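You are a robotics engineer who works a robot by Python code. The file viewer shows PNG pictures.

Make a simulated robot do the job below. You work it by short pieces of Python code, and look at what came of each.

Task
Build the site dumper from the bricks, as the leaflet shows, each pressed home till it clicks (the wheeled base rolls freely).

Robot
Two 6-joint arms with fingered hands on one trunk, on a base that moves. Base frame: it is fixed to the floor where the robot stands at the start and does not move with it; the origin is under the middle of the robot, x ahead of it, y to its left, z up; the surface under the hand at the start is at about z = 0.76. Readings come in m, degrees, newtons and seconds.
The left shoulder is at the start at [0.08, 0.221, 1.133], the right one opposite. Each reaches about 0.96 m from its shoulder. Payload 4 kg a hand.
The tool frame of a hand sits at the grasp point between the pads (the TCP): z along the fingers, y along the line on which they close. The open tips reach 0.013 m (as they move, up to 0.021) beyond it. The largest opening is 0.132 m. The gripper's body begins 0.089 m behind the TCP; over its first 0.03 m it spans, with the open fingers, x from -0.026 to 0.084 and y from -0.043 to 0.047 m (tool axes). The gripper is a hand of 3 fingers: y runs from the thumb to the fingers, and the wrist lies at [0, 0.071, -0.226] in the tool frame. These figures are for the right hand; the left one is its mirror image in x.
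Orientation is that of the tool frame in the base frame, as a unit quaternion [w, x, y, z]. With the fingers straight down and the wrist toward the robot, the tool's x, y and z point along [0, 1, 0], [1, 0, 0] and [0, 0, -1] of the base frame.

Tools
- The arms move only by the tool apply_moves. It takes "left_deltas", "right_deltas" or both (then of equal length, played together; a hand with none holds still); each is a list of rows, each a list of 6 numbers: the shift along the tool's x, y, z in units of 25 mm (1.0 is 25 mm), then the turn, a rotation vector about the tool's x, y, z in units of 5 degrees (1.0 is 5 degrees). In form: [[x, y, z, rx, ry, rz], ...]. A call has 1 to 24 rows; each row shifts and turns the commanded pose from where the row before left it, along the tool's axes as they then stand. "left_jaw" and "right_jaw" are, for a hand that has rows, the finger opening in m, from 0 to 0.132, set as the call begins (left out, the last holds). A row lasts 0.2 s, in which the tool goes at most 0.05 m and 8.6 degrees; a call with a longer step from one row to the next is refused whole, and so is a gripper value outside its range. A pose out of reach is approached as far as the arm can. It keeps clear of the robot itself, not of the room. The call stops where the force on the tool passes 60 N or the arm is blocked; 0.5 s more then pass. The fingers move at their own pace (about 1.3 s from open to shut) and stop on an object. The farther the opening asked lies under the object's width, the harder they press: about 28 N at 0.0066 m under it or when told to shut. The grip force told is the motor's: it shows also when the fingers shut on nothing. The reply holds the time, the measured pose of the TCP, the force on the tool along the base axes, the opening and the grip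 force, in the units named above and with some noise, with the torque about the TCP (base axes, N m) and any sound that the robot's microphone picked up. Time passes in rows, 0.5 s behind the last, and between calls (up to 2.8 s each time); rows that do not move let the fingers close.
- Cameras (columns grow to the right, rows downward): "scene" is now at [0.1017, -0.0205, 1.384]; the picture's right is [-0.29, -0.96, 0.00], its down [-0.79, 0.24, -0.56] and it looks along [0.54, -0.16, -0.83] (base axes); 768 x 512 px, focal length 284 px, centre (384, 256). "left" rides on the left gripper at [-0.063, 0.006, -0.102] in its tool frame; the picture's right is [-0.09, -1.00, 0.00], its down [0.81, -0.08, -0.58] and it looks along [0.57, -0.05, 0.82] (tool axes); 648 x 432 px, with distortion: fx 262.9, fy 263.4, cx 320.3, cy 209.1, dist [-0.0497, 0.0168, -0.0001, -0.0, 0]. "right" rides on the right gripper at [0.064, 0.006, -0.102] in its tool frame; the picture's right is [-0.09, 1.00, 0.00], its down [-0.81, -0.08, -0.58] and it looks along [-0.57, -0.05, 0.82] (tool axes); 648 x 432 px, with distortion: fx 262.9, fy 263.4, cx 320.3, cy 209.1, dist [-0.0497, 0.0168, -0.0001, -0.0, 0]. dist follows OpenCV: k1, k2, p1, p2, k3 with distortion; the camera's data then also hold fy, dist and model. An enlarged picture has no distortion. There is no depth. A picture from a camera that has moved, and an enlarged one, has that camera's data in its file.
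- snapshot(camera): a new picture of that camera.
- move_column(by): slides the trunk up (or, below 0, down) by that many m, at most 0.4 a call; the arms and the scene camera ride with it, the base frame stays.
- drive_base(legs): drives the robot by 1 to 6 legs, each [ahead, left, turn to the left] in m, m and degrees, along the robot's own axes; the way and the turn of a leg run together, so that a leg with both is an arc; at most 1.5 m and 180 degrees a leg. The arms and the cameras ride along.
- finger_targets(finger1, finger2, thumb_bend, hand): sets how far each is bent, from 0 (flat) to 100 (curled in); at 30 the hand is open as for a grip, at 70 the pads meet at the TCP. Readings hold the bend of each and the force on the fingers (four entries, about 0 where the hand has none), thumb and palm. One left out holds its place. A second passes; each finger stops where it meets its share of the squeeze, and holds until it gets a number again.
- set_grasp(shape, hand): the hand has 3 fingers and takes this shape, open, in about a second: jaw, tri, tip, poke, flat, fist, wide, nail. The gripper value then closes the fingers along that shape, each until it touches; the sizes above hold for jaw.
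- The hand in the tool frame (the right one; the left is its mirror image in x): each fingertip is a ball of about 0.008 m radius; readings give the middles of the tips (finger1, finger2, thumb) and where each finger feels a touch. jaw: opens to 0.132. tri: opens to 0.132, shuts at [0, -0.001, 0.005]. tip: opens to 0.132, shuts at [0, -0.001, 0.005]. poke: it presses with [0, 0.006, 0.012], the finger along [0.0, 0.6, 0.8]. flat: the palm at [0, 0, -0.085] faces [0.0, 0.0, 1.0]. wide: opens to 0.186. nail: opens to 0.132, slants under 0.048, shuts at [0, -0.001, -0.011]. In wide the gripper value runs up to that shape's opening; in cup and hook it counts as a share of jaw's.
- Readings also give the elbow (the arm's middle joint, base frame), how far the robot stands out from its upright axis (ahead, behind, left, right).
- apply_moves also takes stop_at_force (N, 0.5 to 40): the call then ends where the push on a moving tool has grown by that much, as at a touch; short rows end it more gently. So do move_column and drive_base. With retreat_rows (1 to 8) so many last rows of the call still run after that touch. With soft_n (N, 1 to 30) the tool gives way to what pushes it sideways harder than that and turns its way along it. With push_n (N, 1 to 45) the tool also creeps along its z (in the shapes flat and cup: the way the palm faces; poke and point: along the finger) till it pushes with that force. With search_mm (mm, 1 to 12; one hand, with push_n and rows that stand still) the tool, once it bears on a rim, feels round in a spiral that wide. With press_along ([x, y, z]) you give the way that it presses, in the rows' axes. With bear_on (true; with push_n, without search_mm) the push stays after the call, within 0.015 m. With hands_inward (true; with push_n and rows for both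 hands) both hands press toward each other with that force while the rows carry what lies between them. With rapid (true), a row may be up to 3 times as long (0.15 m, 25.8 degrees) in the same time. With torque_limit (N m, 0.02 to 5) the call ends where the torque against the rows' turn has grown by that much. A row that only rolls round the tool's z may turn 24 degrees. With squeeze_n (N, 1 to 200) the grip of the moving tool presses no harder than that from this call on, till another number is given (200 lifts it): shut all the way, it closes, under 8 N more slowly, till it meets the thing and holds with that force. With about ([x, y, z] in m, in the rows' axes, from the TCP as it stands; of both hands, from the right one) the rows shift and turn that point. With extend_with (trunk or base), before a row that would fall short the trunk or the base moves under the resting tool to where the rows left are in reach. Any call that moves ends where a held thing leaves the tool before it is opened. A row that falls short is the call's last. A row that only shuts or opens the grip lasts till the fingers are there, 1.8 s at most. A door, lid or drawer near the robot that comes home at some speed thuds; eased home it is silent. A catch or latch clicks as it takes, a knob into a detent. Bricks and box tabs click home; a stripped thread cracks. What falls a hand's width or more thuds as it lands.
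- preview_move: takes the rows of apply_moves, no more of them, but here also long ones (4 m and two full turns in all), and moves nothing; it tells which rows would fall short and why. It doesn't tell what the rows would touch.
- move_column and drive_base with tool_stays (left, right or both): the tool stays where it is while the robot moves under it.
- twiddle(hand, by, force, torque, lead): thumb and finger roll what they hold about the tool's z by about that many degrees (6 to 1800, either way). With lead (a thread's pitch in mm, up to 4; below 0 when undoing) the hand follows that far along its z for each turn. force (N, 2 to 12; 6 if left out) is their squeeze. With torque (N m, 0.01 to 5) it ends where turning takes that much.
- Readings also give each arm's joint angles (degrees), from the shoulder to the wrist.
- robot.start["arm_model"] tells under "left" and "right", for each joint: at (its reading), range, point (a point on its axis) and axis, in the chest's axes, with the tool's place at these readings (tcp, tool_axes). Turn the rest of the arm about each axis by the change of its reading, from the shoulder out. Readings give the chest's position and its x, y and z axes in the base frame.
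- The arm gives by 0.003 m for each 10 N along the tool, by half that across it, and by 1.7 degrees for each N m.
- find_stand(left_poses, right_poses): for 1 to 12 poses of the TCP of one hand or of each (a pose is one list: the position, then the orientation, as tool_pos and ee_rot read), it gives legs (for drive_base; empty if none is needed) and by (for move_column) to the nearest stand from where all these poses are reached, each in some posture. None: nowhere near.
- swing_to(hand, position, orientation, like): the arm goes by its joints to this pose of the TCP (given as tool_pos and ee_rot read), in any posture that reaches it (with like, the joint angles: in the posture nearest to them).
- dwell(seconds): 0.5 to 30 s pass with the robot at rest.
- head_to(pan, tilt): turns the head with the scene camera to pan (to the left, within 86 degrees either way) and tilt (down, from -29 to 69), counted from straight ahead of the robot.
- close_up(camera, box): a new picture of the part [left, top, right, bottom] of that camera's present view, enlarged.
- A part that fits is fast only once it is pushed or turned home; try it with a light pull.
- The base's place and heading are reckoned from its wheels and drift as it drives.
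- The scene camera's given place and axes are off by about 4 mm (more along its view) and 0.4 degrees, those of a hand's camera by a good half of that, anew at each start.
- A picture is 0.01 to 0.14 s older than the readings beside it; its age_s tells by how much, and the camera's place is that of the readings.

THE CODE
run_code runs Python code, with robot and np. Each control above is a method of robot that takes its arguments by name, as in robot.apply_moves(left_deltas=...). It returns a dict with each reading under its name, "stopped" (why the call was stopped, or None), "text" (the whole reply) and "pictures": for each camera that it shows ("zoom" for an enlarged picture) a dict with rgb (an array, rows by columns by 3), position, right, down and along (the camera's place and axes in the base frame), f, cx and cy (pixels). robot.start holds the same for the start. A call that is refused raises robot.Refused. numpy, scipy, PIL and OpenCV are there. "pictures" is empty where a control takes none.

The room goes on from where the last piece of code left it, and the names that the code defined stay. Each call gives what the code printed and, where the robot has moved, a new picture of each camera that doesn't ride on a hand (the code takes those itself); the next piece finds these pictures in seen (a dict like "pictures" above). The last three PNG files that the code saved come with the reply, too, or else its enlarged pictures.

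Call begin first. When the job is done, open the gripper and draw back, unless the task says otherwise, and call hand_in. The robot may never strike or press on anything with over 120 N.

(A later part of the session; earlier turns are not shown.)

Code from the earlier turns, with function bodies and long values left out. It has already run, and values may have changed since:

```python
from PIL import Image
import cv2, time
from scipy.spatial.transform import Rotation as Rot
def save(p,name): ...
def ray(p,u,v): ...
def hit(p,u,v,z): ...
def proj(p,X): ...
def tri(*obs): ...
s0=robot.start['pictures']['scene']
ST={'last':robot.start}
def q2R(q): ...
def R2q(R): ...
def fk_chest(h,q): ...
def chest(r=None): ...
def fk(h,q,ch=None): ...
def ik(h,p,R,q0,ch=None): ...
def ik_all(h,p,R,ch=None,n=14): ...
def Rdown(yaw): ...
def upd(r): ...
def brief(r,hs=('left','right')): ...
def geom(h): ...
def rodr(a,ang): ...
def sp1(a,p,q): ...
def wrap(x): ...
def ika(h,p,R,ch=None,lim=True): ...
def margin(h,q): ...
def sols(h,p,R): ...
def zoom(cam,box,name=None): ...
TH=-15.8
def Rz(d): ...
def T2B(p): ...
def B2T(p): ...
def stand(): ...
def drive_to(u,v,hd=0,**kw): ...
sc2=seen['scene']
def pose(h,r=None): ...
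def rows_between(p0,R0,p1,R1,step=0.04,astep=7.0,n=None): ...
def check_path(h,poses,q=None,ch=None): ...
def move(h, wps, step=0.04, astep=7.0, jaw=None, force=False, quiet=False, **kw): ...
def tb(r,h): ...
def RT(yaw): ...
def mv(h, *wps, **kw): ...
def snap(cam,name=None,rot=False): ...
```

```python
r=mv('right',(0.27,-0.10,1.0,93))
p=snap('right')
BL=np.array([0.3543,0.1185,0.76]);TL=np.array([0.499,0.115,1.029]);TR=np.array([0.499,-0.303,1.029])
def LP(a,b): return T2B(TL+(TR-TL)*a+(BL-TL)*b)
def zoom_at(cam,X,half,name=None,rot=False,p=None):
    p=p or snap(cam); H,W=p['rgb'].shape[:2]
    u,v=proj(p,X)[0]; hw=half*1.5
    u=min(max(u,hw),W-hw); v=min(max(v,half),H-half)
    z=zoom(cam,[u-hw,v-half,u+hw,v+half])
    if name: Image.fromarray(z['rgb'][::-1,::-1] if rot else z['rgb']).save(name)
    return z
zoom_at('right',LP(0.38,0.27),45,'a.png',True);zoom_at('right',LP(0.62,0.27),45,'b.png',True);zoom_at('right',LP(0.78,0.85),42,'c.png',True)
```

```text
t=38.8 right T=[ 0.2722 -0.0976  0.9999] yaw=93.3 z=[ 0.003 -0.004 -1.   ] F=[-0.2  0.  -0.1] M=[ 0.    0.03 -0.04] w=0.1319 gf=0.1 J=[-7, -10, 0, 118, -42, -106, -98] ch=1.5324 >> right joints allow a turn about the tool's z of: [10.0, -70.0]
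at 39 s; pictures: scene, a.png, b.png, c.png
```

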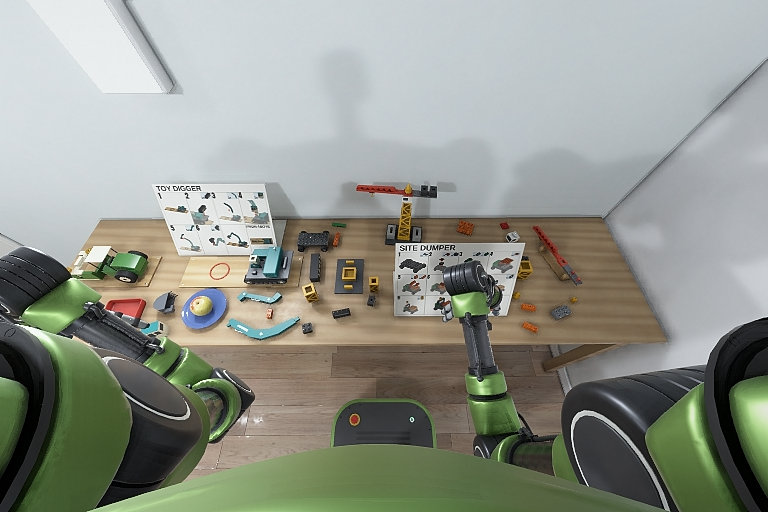

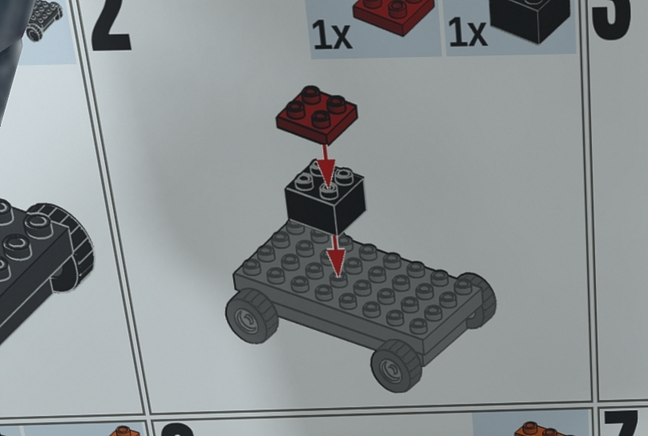

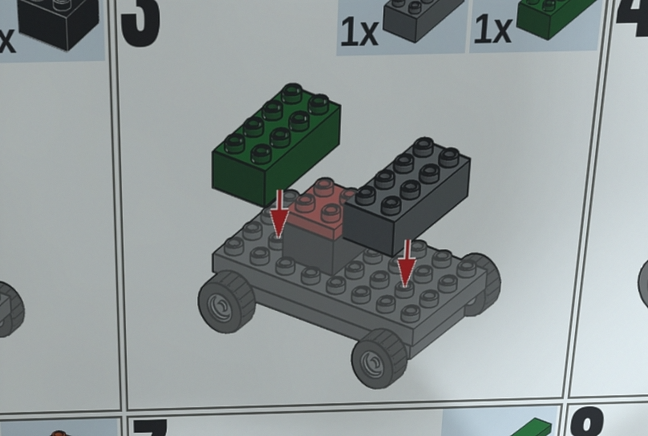

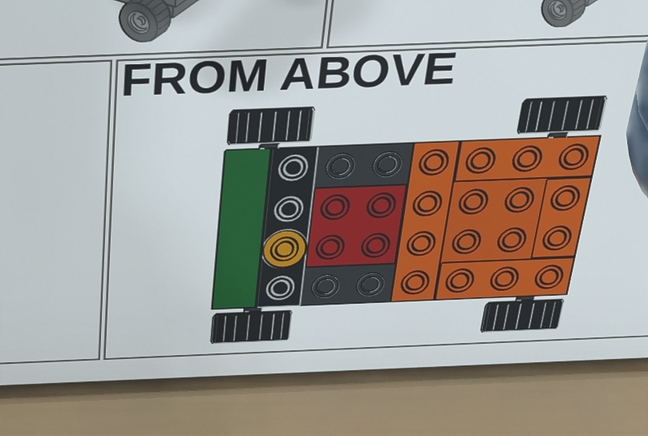

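```python
zoom_at('right',LP(0.42,0.83),38,'b.png',True)
r=mv('right',(0.27,-0.2,1.0,93))
zoom_at('right',LP(0.86,0.27),48,'a.png',True)
zoom_at('right',LP(0.86,0.56),42,'c.png',True)
```

```text
t=40.2 right T=[ 0.2715 -0.2009  1.0037] yaw=92.8 z=[ 0.002  0.    -1.   ] F=[-0.9  0.1 -0.2] M=[ 0.    0.   -0.01] w=0.1319 gf=0.2 J=[12, -10, 0, 118, -39, -95, -113] ch=1.5324 >> right joints allow a turn about the tool's z of: [30.0, -50.0]
at 40 s; pictures: scene, b.png, a.png, c.png
```

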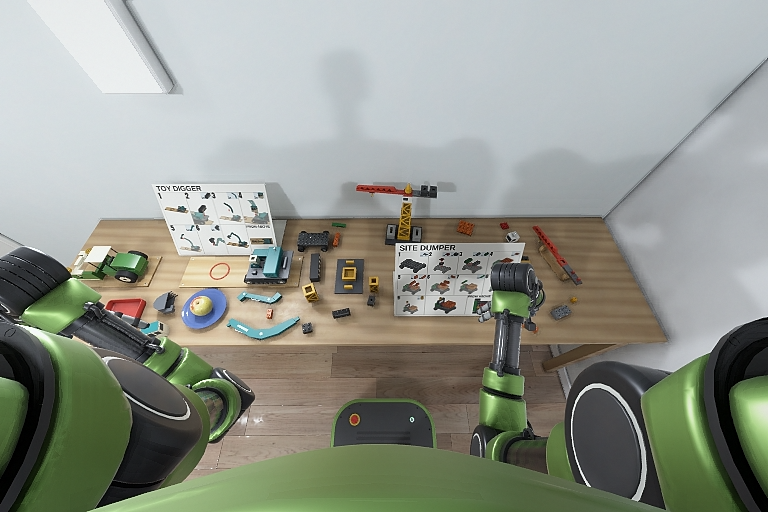

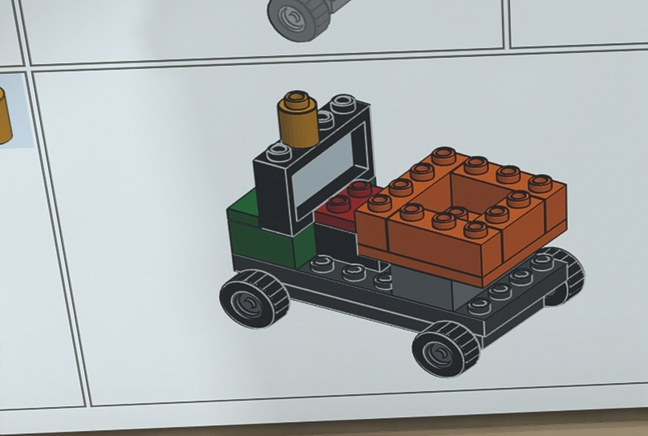

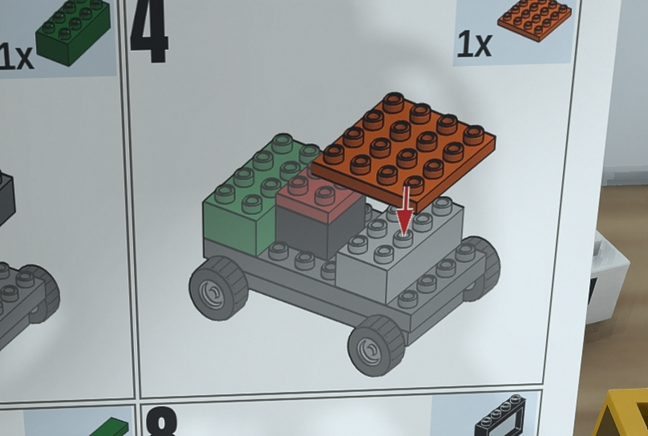

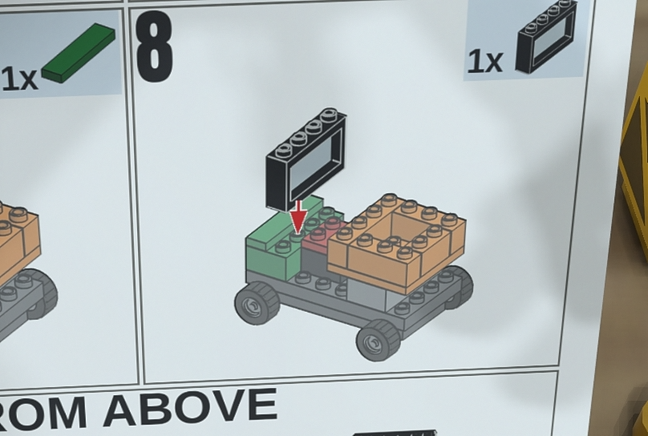

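```python
z7=zoom_at('right',LP(0.62,0.56),42)
r=mv('right',(0.27,0.0,1.0,97))
z5=zoom_at('right',LP(0.14,0.55),42,'a.png',True)
z6=zoom_at('right',LP(0.38,0.55),42,'b.png',True)
z9=zoom_at('right',LP(0.14,0.84),38)
Image.fromarray(np.vstack([z7['rgb'][::-1,::-1],z9['rgb'][::-1,::-1]])).save('c.png')
```

```text
t=41.9 right T=[ 0.2709 -0.0032  0.998 ] yaw=96.9 z=[ 0.002 -0.002 -1.   ] F=[-0.1  0.2 -0.1] M=[-0.02  0.02 -0.02] w=0.1319 gf=0.0 J=[-24, -7, 0, 115, -42, -115, -88] ch=1.5326 >> right joints allow a turn about the tool's z of: [0.0, -80.0]
at 42 s; pictures: scene, a.png, b.png, c.png
```

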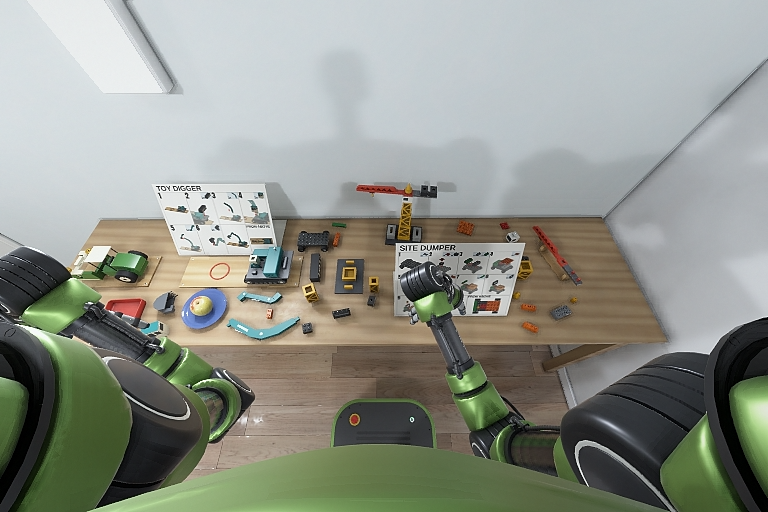

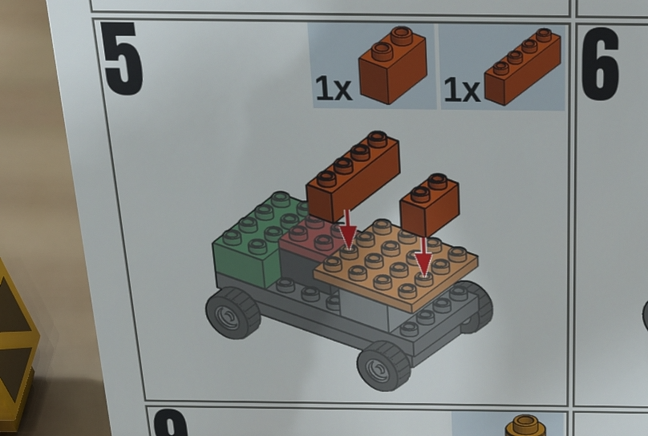

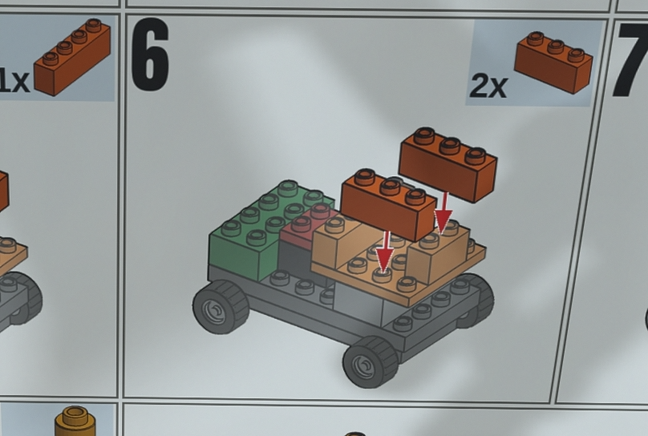

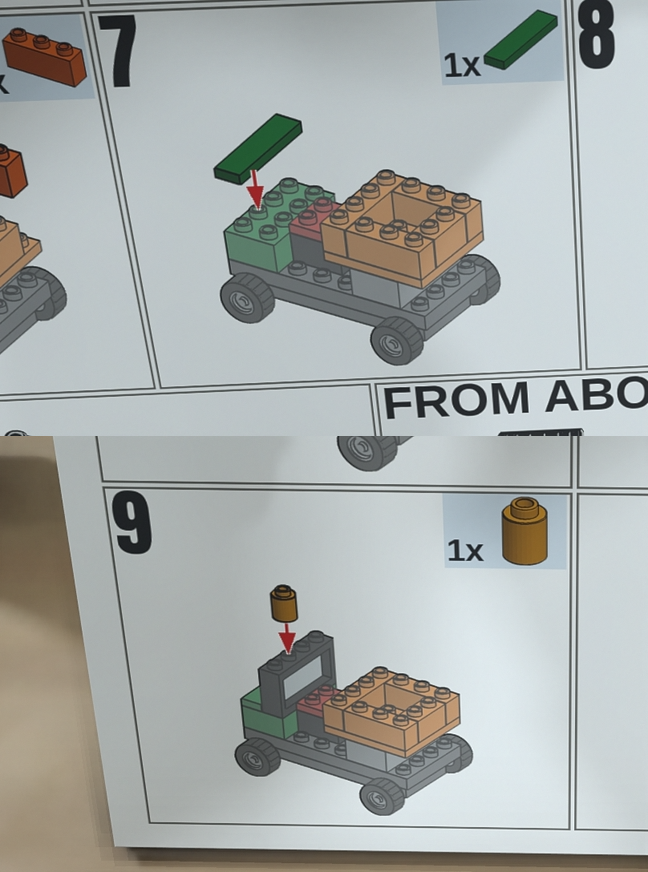

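```python
sc=seen['scene']
for uv in [(548,372),(560,400)]: print('wall foot',B2T(hit(sc,*uv,0.0)))
for uv in [(667,343),(604,218)]: print('table corner',B2T(hit(sc,*uv,0.76)))
r=mv('right',(0.30,-0.15,1.12,120))
r=drive_to(0.0,0.0)
r=mv('right',(0.5,-0.36,1.12,135),(0.62,-0.36,1.12,150))
p=snap('right','a.png',rot=True)
```

```text
wall foot [ 0.2867 -0.813   0.    ]
wall foot [ 0.1391 -0.8357  0.    ]
table corner [ 0.2553 -0.8532  0.76  ]
table corner [ 0.8266 -0.8614  0.76  ]
t=43.6 right T=[ 0.298  -0.1464  1.1189] yaw=120.2 z=[-0.004  0.005 -1.   ] F=[-0.5 -0.9  0.4] M=[ 0.03 -0.04  0.  ] w=0.1319 gf=0.1 J=[4, -4, 0, 134, -33, -103, -139] ch=1.5334 >> right joints allow a turn about the tool's z of: [20.0, -30.0]
stand (array([0.0002, 0.0008]), 0.10000000000000142) None
t=47.9 right T=[ 0.6201 -0.3598  1.1209] yaw=149.8 z=[-0.004 -0.001 -1.   ] F=[ 0.7 -0.6  0.1] M=[ 0.   -0.01  0.03] w=0.1319 gf=0.1 J=[12, 22, 0, 99, -12, -83, -165] ch=1.533 >> right joints allow a turn about the tool's z of: [70.0, 0.0]
at 48 s; pictures: scene, a.png
```

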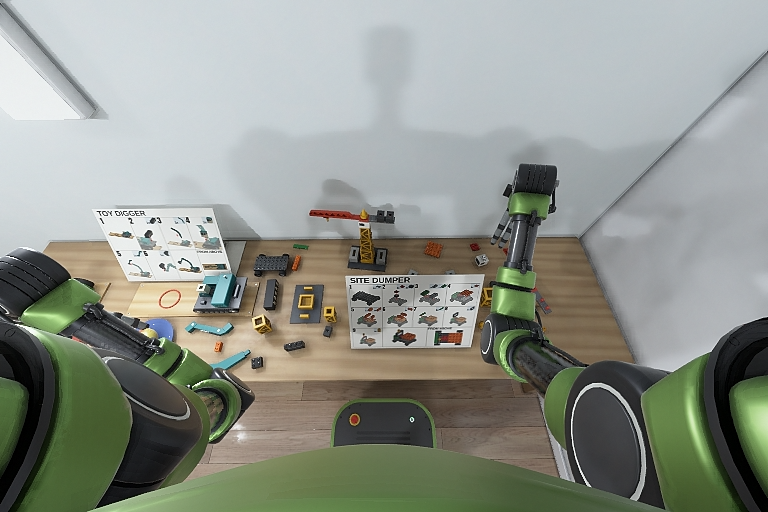

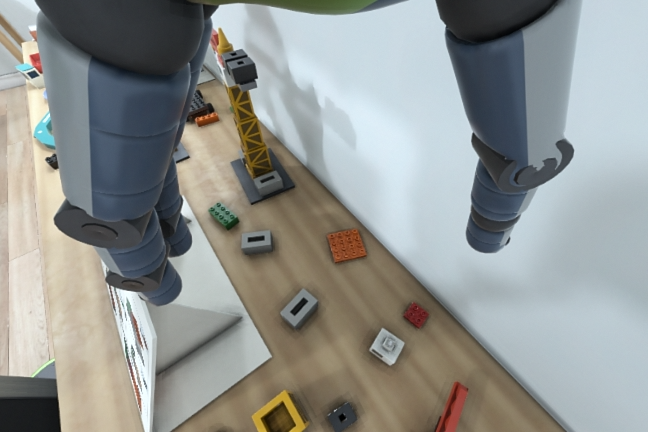

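```python
pb=p; sc=seen['scene']
def hr(p,u,v,z): 
    H,W=p['rgb'].shape[:2]; return B2T(hit(p,W-1-u,H-1-v,z))
for nm,uv,z in [('green',(223,213),.779),('green a',(209,210),.779),('green b',(220,201),.779),('green c',(238,219),.779),('green d',(227,227),.779),('grey cw1',(256,238),.785),('grey cw2',(299,305),.785),('orange plate',(346,245),.766),('red',(416,314),.766),('white',(387,345),.79),('stand corner',(272,357),.76),('stand corner2',(183,196),.76),('crane base',(251,204),.765),('crane base',(295,186),.765),('wall',(560,425),.76),('wall',(340,203),.76)]:
    print(nm,hr(pb,*uv,z))
for nm,uv,z in [('base',(272,263),.79),('tile',(301,246),.766),('o14',(296,262),.779),('window',(294,344),.798),('black',(257,361),.779),('o12',(218,346),.779),('orange plate',(434,249),.766),('red',(475,247),.766)]:
    print(nm,B2T(hit(sc,*uv,z)))
for nm,uv,z in [('o13a',(477,327),.779),('o13b',(476,351),.779),('grey',(513,332),.779),('yellow',(528,318),.779),('cone',(462,314),.77)]:
    print(nm,B2T(hit(sc2,*uv,z)))
print(ST['last']['right_elbow'],B2T(ST['last']['right_elbow']))
z=zoom('right',[648-420,432-330,648-170,432-150]); Image.fromarray(z['rgb'][::-1,::-1]).save('a.png')
zoom('scene',[190,200,430,380],'b.png')
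```

```text
green [ 0.5941 -0.0117  0.779 ]
green a [0.5725 0.0137 0.779 ]
green b [0.6017 0.0233 0.779 ]
green c [ 0.6138 -0.045   0.779 ]
green d [ 0.5868 -0.0503  0.779 ]
grey cw1 [ 0.6229 -0.1129  0.785 ]
grey cw2 [ 0.6217 -0.2727  0.785 ]
orange plate [ 0.7639 -0.2195  0.766 ]
red [ 0.7781 -0.3972  0.766 ]
white [ 0.6976 -0.4048  0.79  ]
stand corner [ 0.544  -0.3107  0.76  ]
stand corner2 [0.5368 0.108  0.76  ]
crane base [ 0.6561 -0.0125  0.765 ]
crane base [ 0.7646 -0.0241  0.765 ]
wall [ 0.8335 -0.629   0.76  ]
wall [ 0.8221 -0.1233  0.76  ]
base [0.6821 0.4548 0.79  ]
tile [0.7809 0.3587 0.766 ]
o14 [0.6933 0.3625 0.779 ]
window [0.3567 0.3096 0.798 ]
black [0.3051 0.431  0.779 ]
o12 [0.355 0.578 0.779]
orange plate [ 0.7653 -0.2118  0.766 ]
red [ 0.7755 -0.3887  0.766 ]
o13a [ 0.3827 -0.3935  0.779 ]
o13b [ 0.307  -0.3772  0.779 ]
grey [ 0.3662 -0.5061  0.779 ]
yellow [ 0.4126 -0.5668  0.779 ]
cone [ 0.4301 -0.354   0.77  ]
[0.1726, -0.3154, 1.2025] [ 0.252  -0.2565  1.2025]
at 48 s; pictures: a.png, b.png
```

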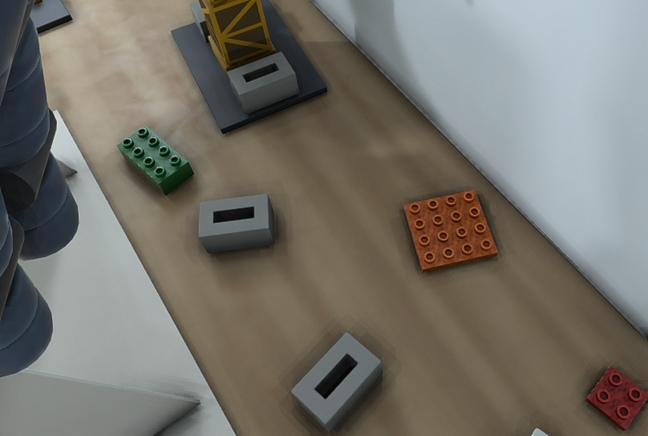

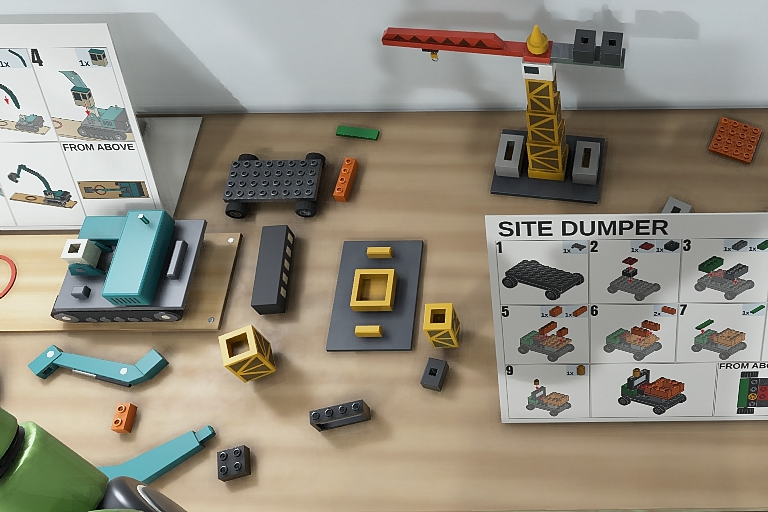

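```python
r=mv('right',(0.5,-0.36,1.14,135),(0.36,-0.3,1.12,125))
r=drive_to(-0.25,0.25)
r=mv('right',(0.17,0.15,0.98,170))
tb(r,'left')
```

```text
t=50.1 right T=[ 0.3598 -0.3023  1.1191] yaw=125.1 z=[ 0.003 -0.005 -1.   ] F=[-0.3 -0.1  0.4] M=[0.01 0.02 0.04] w=0.1319 gf=0.1 J=[6, -13, 0, 142, -29, -98, -144] ch=1.5326 >> right joints allow a turn about the tool's z of: [30.0, -30.0]
stand (array([-0.2498,  0.2534]), 0.3000000000000007) None
t=55.0 right T=[0.1717 0.1494 0.9802] yaw=169.9 z=[-0.001 -0.004 -1.   ] F=[-0.3 -0.7 -0.3] M=[-0.01 -0.05  0.01] w=0.1319 gf=0.0 J=[-26, -12, 0, 117, -24, -72, -143] ch=1.5334 >> right joints allow a turn about the tool's z of: [70.0, -20.0]
t=55.0 left T=[0.023  0.8323 1.2   ] yaw=274.9 z=[ 0.  0. -1.] F=[ 0.4 -0.1 -0.1] M=[-0.02  0.02  0.01] w=0.1319 gf=0.0 J=[55, 12, 0, 131, -25, -108, -156] ch=1.5334 >> right joints allow a turn about the tool's z of: [70.0, -20.0]
at 55 s; pictures: scene
```

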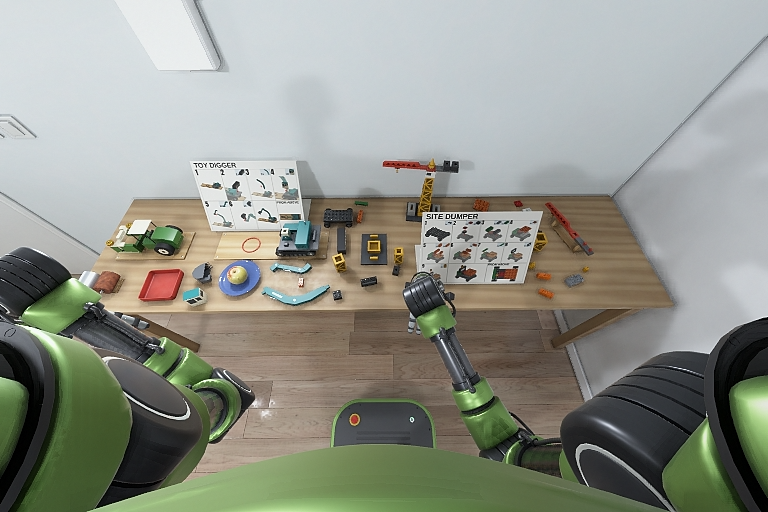

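```python
def Rx(d): return Rot.from_euler('x',d,degrees=True).as_matrix()
def Ry(d): return Rot.from_euler('y',d,degrees=True).as_matrix()
def tsol(h,p,R): return [np.round(q).astype(int).tolist() for q in sols(h,T2B(p),R)]
for yaw in (180,190,200,210): print(yaw,tsol('left',(0.15,0.31,0.96),RT(yaw)@Ry(45)))
r=mv('left',(0.1,0.6,1.05,RT(235)@Ry(15)),(0.16,0.30,0.97,RT(190)@Ry(45)))
snap('left','a.png',rot=True);snap('right','b.png',rot=True)
```

```text
180 [[-1, -20, 0, 108, -135, 48, -1]]
190 [[-5, -24, 0, 111, -144, 38, 14], [-5, -24, 0, 111, 36, -38, -166]]
200 [[-11, -27, 0, 113, 16, -30, -142]]
210 [[-19, -29, 0, 114, -15, -29, -105]]
t=57.1 left T=[0.0973 0.6079 1.057 ] yaw=236.7 z=[ 0.207 -0.142 -0.968] F=[ 0.4 -0.1 -0.8] M=[-0.01 -0.    0.01] w=0.1319 gf=0.0 J=[31, -24, 0, 138, -6, -72, -149] ch=1.5335 >> left hand out of reach, approached as far as the arm can: row 8 (row 8: the arm would meet the robot's body; short by 0.012 m and 2.0 degrees) | left joints allow a turn about the tool's z of: [0.0, -60.0]
at 57 s; pictures: scene, a.png, b.png
```

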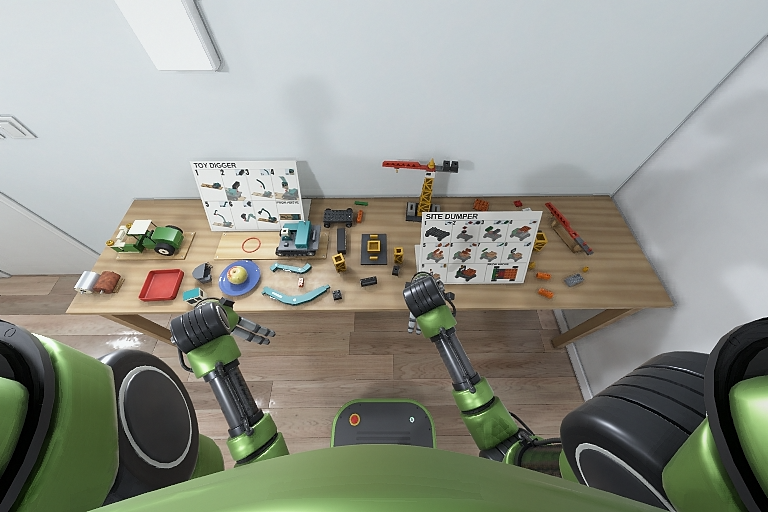

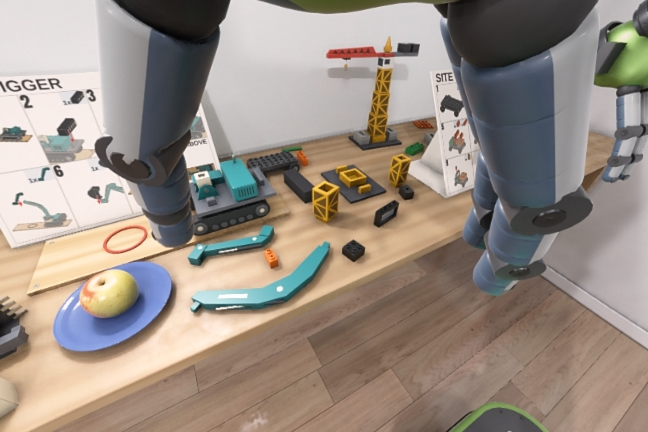

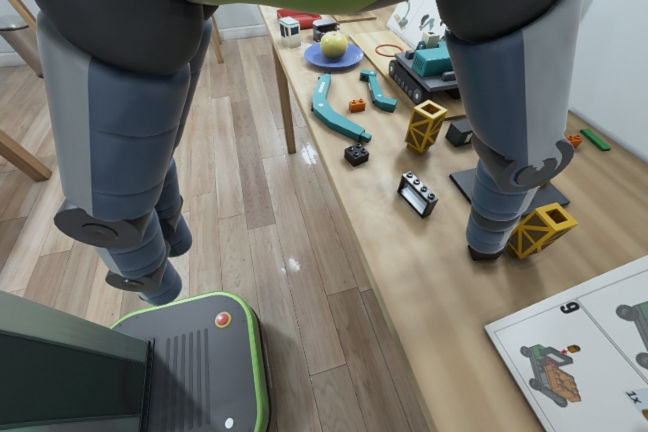

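```python
r=mv('right',(0.26,0.17,1.03,170))
p0,R0=pose('left'); rows,poses=rows_between(p0,R0,T2B((0.27,0.33,1.02)),RT(195)@Ry(45))
print(check_path('left',poses))
pv=robot.preview_move(left_deltas=rows); print(pv)
```

```text
t=58.4 right T=[0.2588 0.1695 1.033 ] yaw=169.9 z=[ 0.001 -0.001 -1.   ] F=[-0.2 -0.6 -0.4] M=[-0.01  0.04  0.  ] w=0.1319 gf=0.1 J=[-23, 3, 0, 110, -21, -78, -149] ch=1.5332 >> right joints allow a turn about the tool's z of: [70.0, -20.0]
(True, 10.851869412247993, array([  -1.2923,   -7.8225,    0.    ,  107.9356,   27.0543,  -48.652 , -154.9219]))
{'stopped': None, 'text': "left hand would fall short: row 1 (row 1: the arm would meet the robot's body; short by 0.034 m and 5.0 degrees; another posture of the arm reaches the last pose; with extend_with the robot looks for a place from which the rows are in reach)\nleft fingertips at the last pose, as now bent (base frame): [[0.274, 0.25, 1.005], [0.274, 0.233, 1.022], [0.423, 0.24, 1.014]]", 'left hand would fall short': "row 1 (row 1: the arm would meet the robot's body; short by 0.034 m and 5.0 degrees; another posture of the arm reaches the last pose; with extend_with the robot looks for a place from which the rows are in reach)", 'left fingertips at the last pose, as now bent (base frame)': [[0.274, 0.25, 1.005], [0.274, 0.233, 1.022], [0.423, 0.24, 1.014]], 'pictures': {}}
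at 58 s; pictures: scene
```

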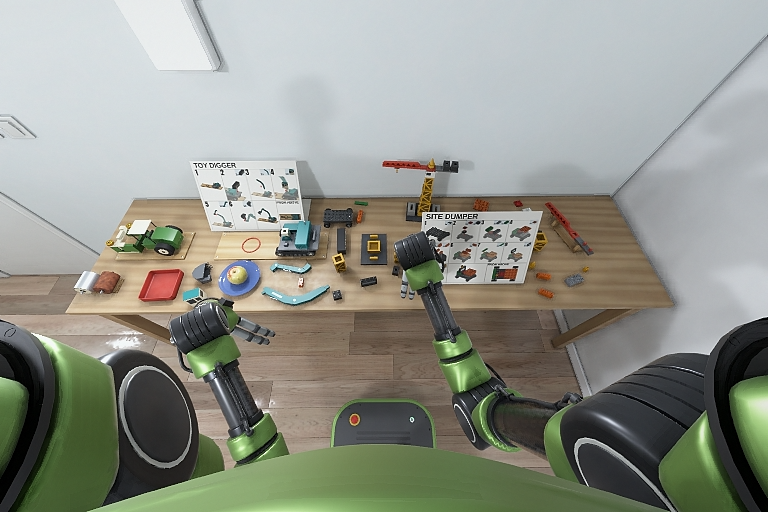

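```python
def plan(h,wps,step=0.04,astep=7.0):
    p0,R0=pose(h); rows=[];poses=[]
    for p1,R1 in wps:
        p1=np.array(p1,float); R1=R0 if R1 is None else R1
        a,b=rows_between(p0,R0,p1,R1,step,astep); rows+=a; poses+=b; p0,R0=p1,R1
    return rows,poses
def move(h,wps,step=0.04,astep=7.0,jaw=None,force=False,quiet=False,**kw):
    rows,poses=plan(h,wps,step,astep)
    ok,info,q=check_path(h,poses)
    if not ok and not force: raise RuntimeError('path: '+info)
    for i in range(0,len(rows),24):
        a={h+'_deltas':rows[i:i+24]}
        pv=robot.preview_move(**a)
        if 'fall short' in pv['text'] and not force: raise RuntimeError('preview: '+pv['text'])
        if jaw is not None and i==0: a[h+'_jaw']=jaw
        r=upd(robot.apply_moves(**a,**kw))
        if r['stopped']: break
    if not quiet or r['stopped']: tb(r,h)
    return r
def tb(r,h):
    p,R=pose(h,r); y=B2T(R[:,1]); zz=B2T(R[:,2])
    ex=[l for l in r['text'].split('\n') if not l.startswith(('left_','right_','clock','trunk travel','robot x','stands out','chest','head pan')) and 'joints allow' not in l]
    print(f"t={r['clock']} {h} T={B2T(p)} yaw={np.degrees(np.arctan2(y[1],y[0]))%360:.1f} z={np.round(zz,3)} F={np.round(B2T(r[h+'_contact_force']),1)} M={np.round(B2T(r[h+'_moment']),2)} w={r[h+'_grip_width']} gf={r[h+'_grasp_force']} J={np.round(r[h+'_joint angles']).astype(int).tolist()} ch={r['chest position'][2]}"+(f" STOP={r['stopped']}" if r['stopped'] else '')+(' >> '+' | '.join(ex) if ex else ''))
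r=mv('left',(0.22,0.58,1.06,RT(230)@Ry(15)),(0.27,0.33,1.02,RT(195)@Ry(45)))
snap('left','a.png',rot=True);snap('right','b.png',rot=True)
```

```text
t=61.2 left T=[0.2671 0.3294 1.0175] yaw=194.9 z=[ 0.179 -0.681 -0.711] F=[-0.6  0.   1.1] M=[-0.04 -0.   -0.01] w=0.1319 gf=0.2 J=[-2, -8, 0, 108, 27, -49, -155] ch=1.5322
at 61 s; pictures: scene, a.png, b.png
```

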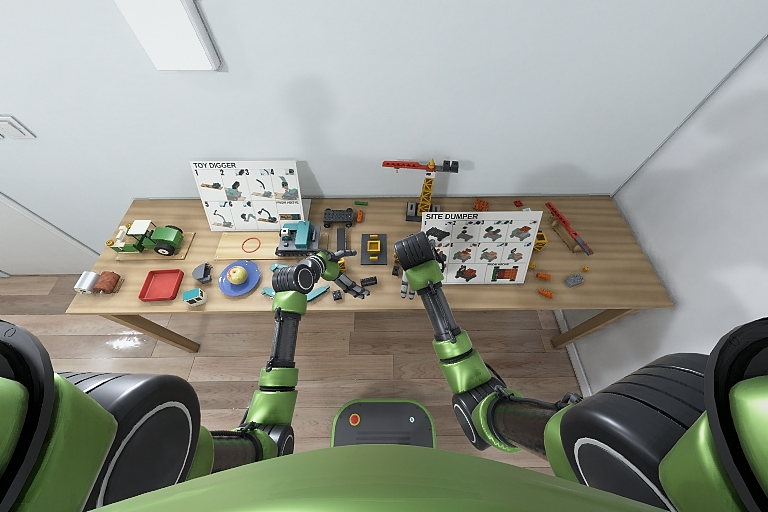

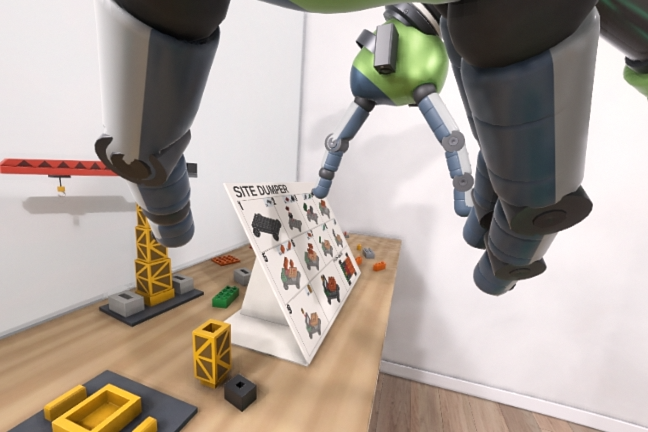

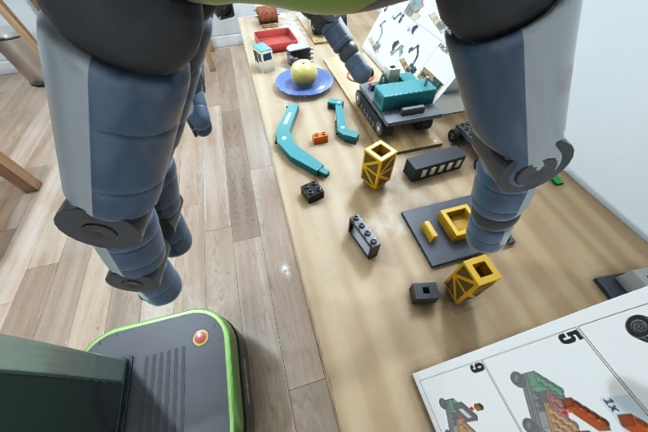

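```python
def still(h,n=2,**kw):
    return upd(robot.apply_moves(**{h+'_deltas':[[0]*6]*n},**kw))
def jaw(h,w,**kw):
    return upd(robot.apply_moves(**{h+'_deltas':[[0]*6],h+'_jaw':w},**kw))
def shape(h,s): return upd(robot.set_grasp(shape=s,hand=h))
r=mv('right',(0.26,0.17,0.99,170))
pR,RR=pose('right')
zoom_at('left',pR+np.array([0,0,0.12]),150,'a.png',True)
tiles=[]
def look(lbl):
    r=ST['last']; print(lbl,r['right_grip_width'],r['right_bend'],r['right_fingertips'])
    z=zoom_at('left',pR+np.array([0,0,0.025]),50); im=np.ascontiguousarray(z['rgb'][::-1,::-1][:,108:540]); cv2.putText(im,lbl,(5,25),0,0.8,(255,0,0),2); tiles.append(cv2.resize(im,(360,360)))
for w in (0.064,0.032,0.016): jaw('right',w); look(f'jaw {w}')
shape('right','nail')
for w in (0.064,0.045,0.032,0.016,0.0): jaw('right',w); look(f'nail {w}')
shape('right','tip')
for w in (0.064,0.016): jaw('right',w); look(f'tip {w}')
shape('right','tri')
for w in (0.016,): jaw('right',w); look(f'tri {w}')
shape('right','poke'); look('poke')
Image.fromarray(np.vstack([np.hstack(tiles[i:i+4]) for i in (0,4,8)])).save('b.png')
r=shape('right','jaw')
```

```text
t=62.1 right T=[0.26   0.1702 0.9883] yaw=170.3 z=[-0.009  0.008 -1.   ] F=[ 0.5 -0.5 -0.3] M=[-0.02 -0.01 -0.04] w=0.1319 gf=0.0 J=[-22, 2, 0, 104, -21, -72, -147] ch=1.5322
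jaw 0.064 0.0634 [51.0, 51.0, 51.0] [[0.0125, 0.0399, 0.006], [-0.012, 0.0405, 0.0056], [0.0004, -0.0409, 0.0041]]
jaw 0.032 0.0311 [61.0, 61.0, 60.0] [[0.0123, 0.0236, 0.0055], [-0.0117, 0.0237, 0.0049], [-0.0001, -0.0243, 0.0047]]
jaw 0.016 0.0164 [66.0, 66.0, 65.0] [[0.012, 0.0146, 0.0052], [-0.012, 0.0146, 0.0042], [-0.0002, -0.0166, 0.0025]]
nail 0.064 0.0636 [52.0, 52.0, 48.0] [[0.012, 0.039, 0.0003], [-0.0131, 0.0388, -0.0005], [-0.0002, -0.0386, -0.0018]]
nail 0.045 0.0439 [61.0, 61.0, 48.0] [[0.0121, 0.0305, -0.0112], [-0.0114, 0.0298, -0.0104], [-0.0004, -0.0314, -0.0126]]
nail 0.032 0.0308 [66.0, 66.0, 48.0] [[0.0114, 0.0221, -0.0117], [-0.0121, 0.0236, -0.0111], [-0.0005, -0.0223, -0.0131]]
nail 0.016 0.0159 [71.0, 71.0, 51.0] [[0.0117, 0.0162, -0.0109], [-0.0119, 0.0155, -0.0102], [-0.0011, -0.0175, -0.0113]]
nail 0.0 0.0 [78.0, 78.0, 63.0] [[0.0115, 0.0025, -0.0144], [-0.0121, 0.0023, -0.0142], [-0.0009, -0.0015, -0.0174]]
tip 0.064 0.0639 [51.0, 51.0, 51.0] [[0.0111, 0.0394, 0.0047], [-0.0121, 0.0401, 0.0054], [0.0003, -0.0411, 0.0041]]
tip 0.016 0.0143 [67.0, 67.0, 66.0] [[0.0123, 0.0141, 0.0053], [-0.0122, 0.0139, 0.005], [0.0001, -0.0139, 0.0028]]
tri 0.016 0.0146 [67.0, 67.0, 66.0] [[0.0123, 0.0131, 0.0037], [-0.012, 0.0132, 0.0041], [-0.0005, -0.0131, 0.0028]]
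poke 0.0 [75.0, 75.0, 73.0] [[0.0118, 0.0134, -0.0208], [-0.0122, 0.0127, -0.0204], [-0.0001, 0.0259, -0.0136]]
at 85 s; pictures: scene, a.png, b.png
```

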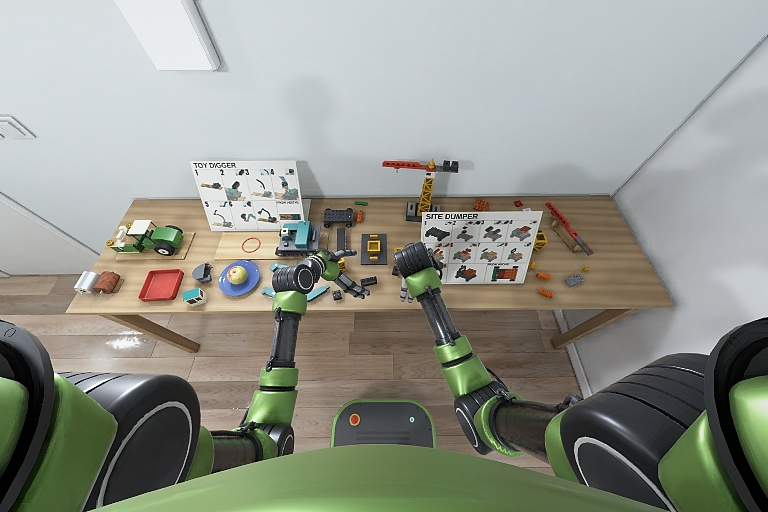

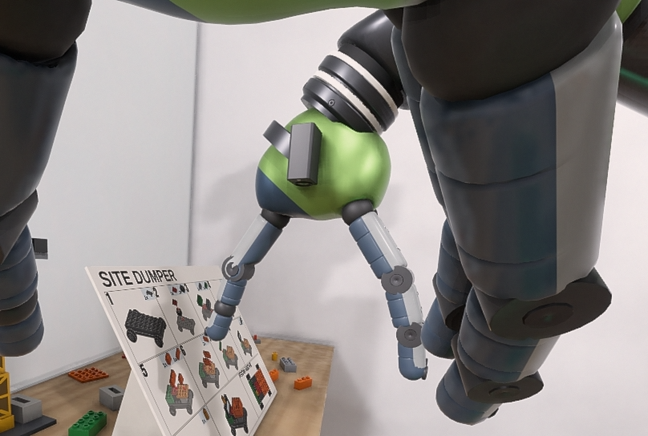

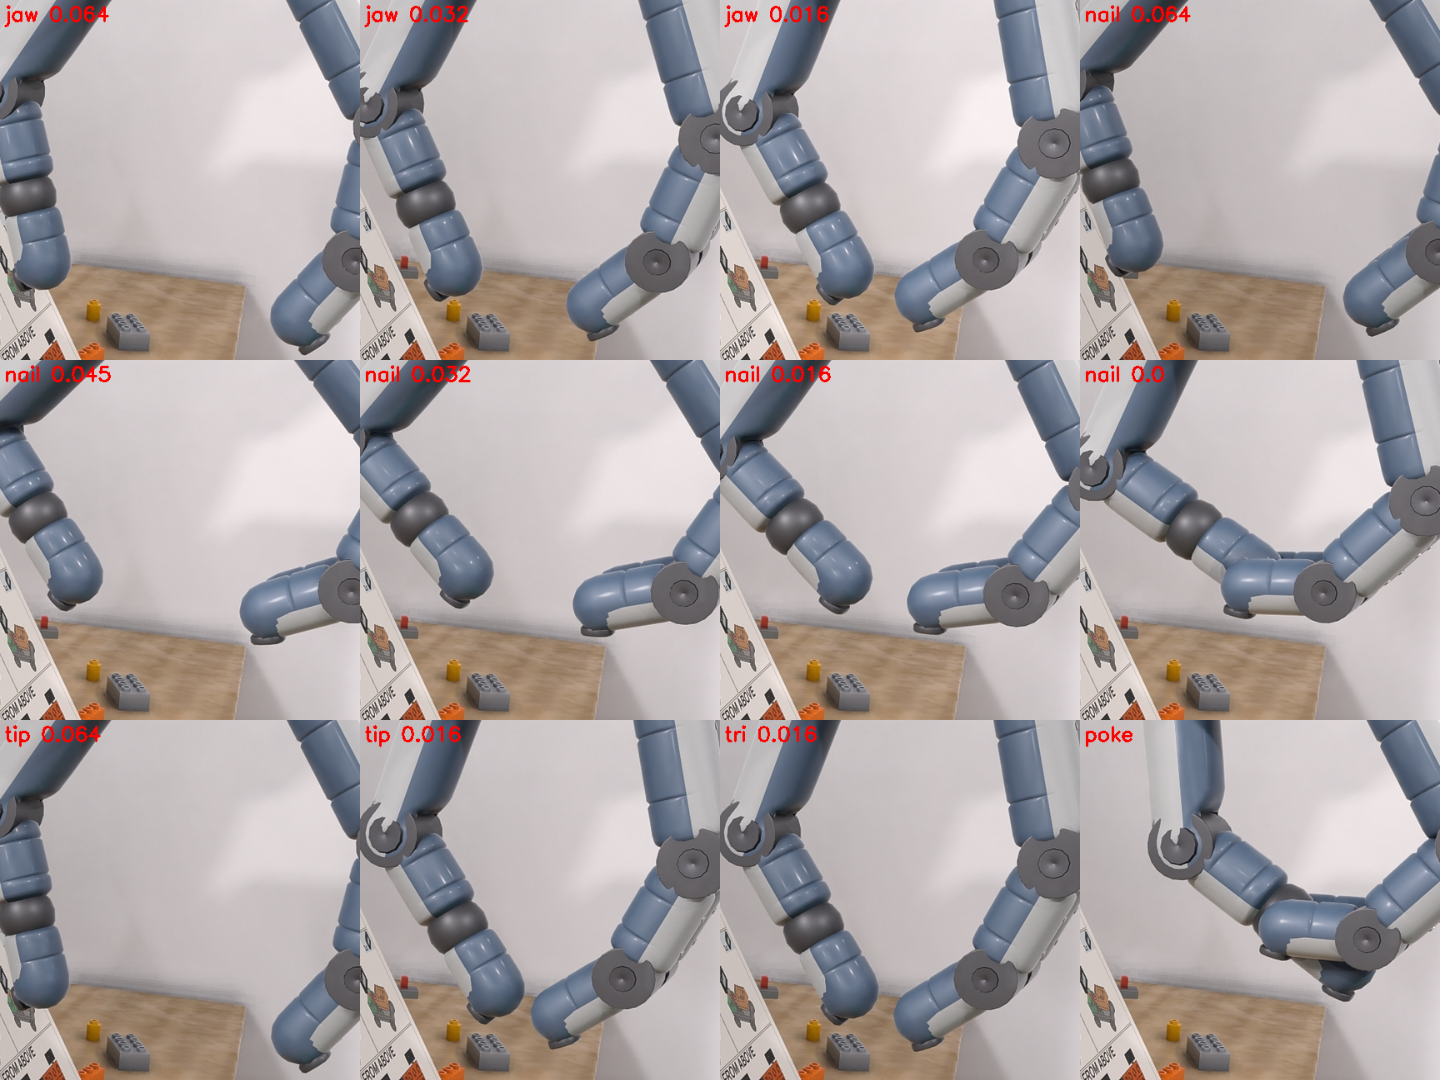

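```python
pl=snap('left'); pr=snap('right'); pR,RR=pose('right')
print('right cam pos (table)',B2T(pr['position']),'tcp',B2T(pR),'left cam',B2T(pl['position']))
z=zoom_at('left',pR+np.array([0,0,0.12]),110)
im=z['rgb'].copy()
for t,c in [((0.064,0.006,-0.102),(255,0,0)),((-0.064,0.006,-0.102),(0,0,255)),((0,0,0),(0,255,0)),((0,0.071,-0.226),(255,255,0))]:
    u,v=proj(z,pR+RR@np.array(t))[0]; cv2.circle(im,(int(u),int(v)),4,c,-1)
Image.fromarray(im[::-1,::-1]).save('a.png')
zoom('scene',[260,215,470,355],'b.png')
```

```text
right cam pos (table) [0.2438 0.1084 1.09  ] tcp [0.2599 0.1701 0.9882] left cam [0.2302 0.441  1.0446]
at 85 s; pictures: a.png, b.png
```

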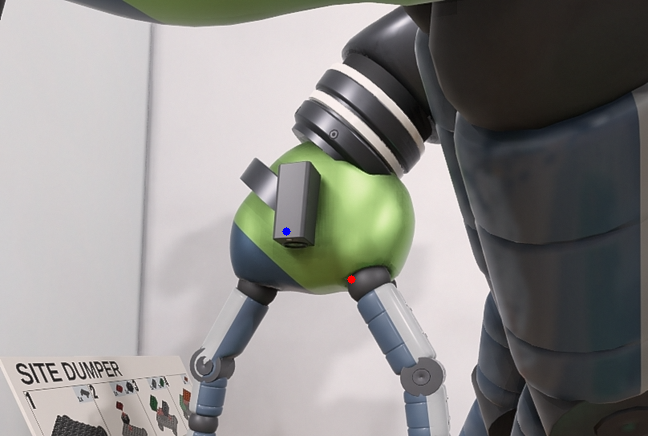

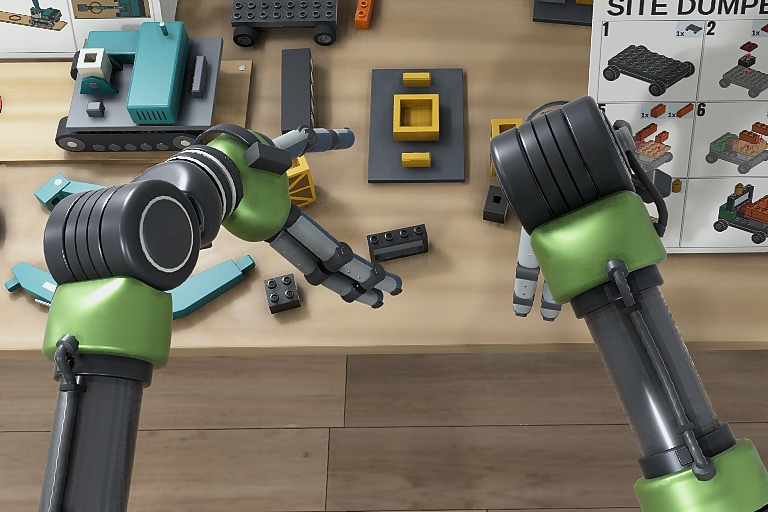

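```python
from scipy.spatial import cKDTree
def boxpts(c,s,yaw=0,d=0.008):
    g=[np.linspace(-x/2,x/2,max(2,int(x/d)+1)) for x in s]
    P=np.stack(np.meshgrid(*g,indexing='ij'),-1).reshape(-1,3); P=P[(np.abs(np.abs(P)-np.array(s)/2)<1e-9).any(1)]
    return P@Rz(yaw).T+np.array(c)
def quadpts(a,b,c,d=0.008):
    a,b,c=map(np.array,(a,b,c)); s=np.linspace(0,1,int(np.linalg.norm(b-a)/d)+2); t=np.linspace(0,1,int(np.linalg.norm(c-a)/d)+2)
    return (a+s[:,None,None]*(b-a)+t[None,:,None]*(c-a)).reshape(-1,3)
OB={'leaflet':np.vstack([quadpts((.354,.118,.76),(.354,-.306,.76),(.503,.118,1.032)),quadpts((.545,.11,.76),(.545,-.30,.76),(.47,.11,.96))]),
 'crane':np.vstack([boxpts((.715,.06,.92),(.045,.045,.32)),boxpts((.727,.105,1.03),(.035,.30,.035),-5),boxpts((.715,-.015,1.05),(.04,.06,.04)),boxpts((.712,.06,.78),(.11,.16,.04))]),
 'dleaf':np.vstack([quadpts((.64,.61,.76),(.64,1.04,.76),(.79,.61,1.025)),quadpts((.82,.61,.76),(.82,1.04,.76),(.76,.61,.96))]),
 'digger':boxpts((.55,.63,.815),(.14,.19,.11)),
 'mast1':boxpts((.44,.445,.795),(.05,.05,.07)),'mast2':boxpts((.465,.2,.795),(.04,.04,.07)),'mast3':boxpts((.53,-.39,.795),(.055,.055,.07)),
 'cw':boxpts((.565,.43,.78),(.11,.04,.04)),'cab':boxpts((.695,-.405,.78),(.045,.045,.04)),'gcw1':boxpts((.622,-.113,.775),(.06,.06,.03)),
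 'jib':boxpts((.62,-.565,.80),(.33,.04,.08),13),'apple':boxpts((.38,.85,.80),(.08,.08,.08))}
KD={k:cKDTree(v) for k,v in OB.items()}
WALL=0.835
def seg(a,b,r0,r1,n):
    return [np.r_[np.array(a)+(np.array(b)-np.array(a))*t,r0+(r1-r0)*t] for t in np.linspace(0,1,n)]
def hand_spheres(w):
    S=[]
    for x in (.012,-.012):
        a=(x,w/2+.008,.005);b=(x,min(w/2+.026,.073),-.012);c=(x,.048+w*.14,-.042);d=(x,.03,-.09)
        S+=seg(a,b,.009,.011,3)+seg(b,c,.011,.012,3)+seg(c,d,.012,.014,4)
    a=(0,-w/2-.008,.004);c=(0,-.042-w*.2,-.036);d=(0,-.035,-.09)
    S+=seg(a,c,.009,.012,5)+seg(c,d,.012,.014,4)
    S+=[[0,.012,-.125,.047],[0,-.012,-.125,.047],[0,-.042,-.135,.03],[.045,-.03,-.135,.025],[-.045,-.03,-.135,.025]]
    for x in (1,-1): S+=seg((x*.064,.006,-.107),(x*.08,.006,-.14),.018,.018,3)
    S+=seg((0,.02,-.165),(0,.071,-.226),.04,.058,4)
    return np.array(S)
def arm_spheres(h,q,w,ch=None):
    p,R,pts=fk(h,q,ch); H=hand_spheres(w); H=np.c_[H[:,:3]@R.T+p,H[:,3]]
    A=np.array(seg(pts[5],pts[3],.045,.05,9)+seg(pts[3],pts[1],.06,.06,7))
    S=np.vstack([H,A]); S[:,:3]=S[:,:3]@Rz(-TH).T; return S,len(H)
def clearance(h,q,w,ch=None):
    S,nH=arm_spheres(h,q,w,ch); out={}
    for k,t in KD.items():
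        d=t.query(S[:,:3])[0]-S[:,3]; i=d.argmin(); out[k]=(round(float(d[i]),3),'hand' if i<nH else 'arm')
    d=WALL-S[:,0]-S[:,3]; out['wall']=(round(float(d.min()),3),'hand' if d.argmin()<nH else 'arm')
    d=S[:,1]+.86-S[:,3]; out['rwall']=(round(float(d.min()),3),'hand' if d.argmin()<nH else 'arm')
    return sorted(out.items(),key=lambda kv:kv[1][0])
def check_path(h,poses,q=None,ch=None,w=None,minc=0.008):
    q=np.array(q if q is not None else ST['last'][h+'_joint angles'],float); mm=999; w=ST['last'][h+'_grip_width'] if w is None else w; worst=('',(9,''))
    for i,(p,R) in enumerate(poses):
        S=ika(h,p,R,ch)
        if not S: return False,f'no ik at {i}/{len(poses)} after {np.round(q)}',q
        s=min(S,key=lambda s:np.abs(s-q).max())
        if np.abs(s-q).max()>45: return False,f'jump at {i}/{len(poses)} {np.round(q)}->{np.round(s)}',q
        q=s; mm=min(mm,margin(h,q)); c=clearance(h,q,w,ch)[0]
        if c[1][0]<worst[1][0]: worst=c
        if c[1][0]<minc: return False,f'clearance at {i}/{len(poses)} {c}',q
    return True,(round(mm),worst),q
def jpath(h,q1,q0=None):
    q0=np.array(ST['last'][h+'_joint angles'] if q0 is None else q0,float); q1=np.array(q1,float); n=max(2,int(np.abs(q1-q0).max()/5)+1)
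    W=[fk(h,q0+(q1-q0)*t)[:2] for t in np.linspace(0,1,n+1)[1:]]
    return [(p,Rot.from_matrix(R).as_matrix()) for p,R in W]
def jmove(h,q1,**kw): return move(h,jpath(h,q1),step=0.048,astep=8.4,**kw)
QPARK=[55,14,0,128,-25,-105,-156]
r=mv('left',(0.25,0.55,1.08,RT(225)@Ry(20)))
r=jmove('left',QPARK)
```

```text
t=87.0 left T=[0.2486 0.5514 1.0823] yaw=224.9 z=[ 0.24  -0.242 -0.94 ] F=[-0.3 -0.9  0.6] M=[-0.01 -0.02 -0.02] w=0.1319 gf=0.1 J=[15, -4, 0, 125, -5, -76, -144] ch=1.5322
t=89.7 left T=[0.0391 0.8502 1.1971] yaw=273.9 z=[ 0.015  0.033 -0.999] F=[ 0.1  0.1 -0.1] M=[ 0.01  0.01 -0.02] w=0.1319 gf=0.1 J=[55, 13, 0, 129, -25, -105, -156] ch=1.5333
at 90 s; pictures: scene
```

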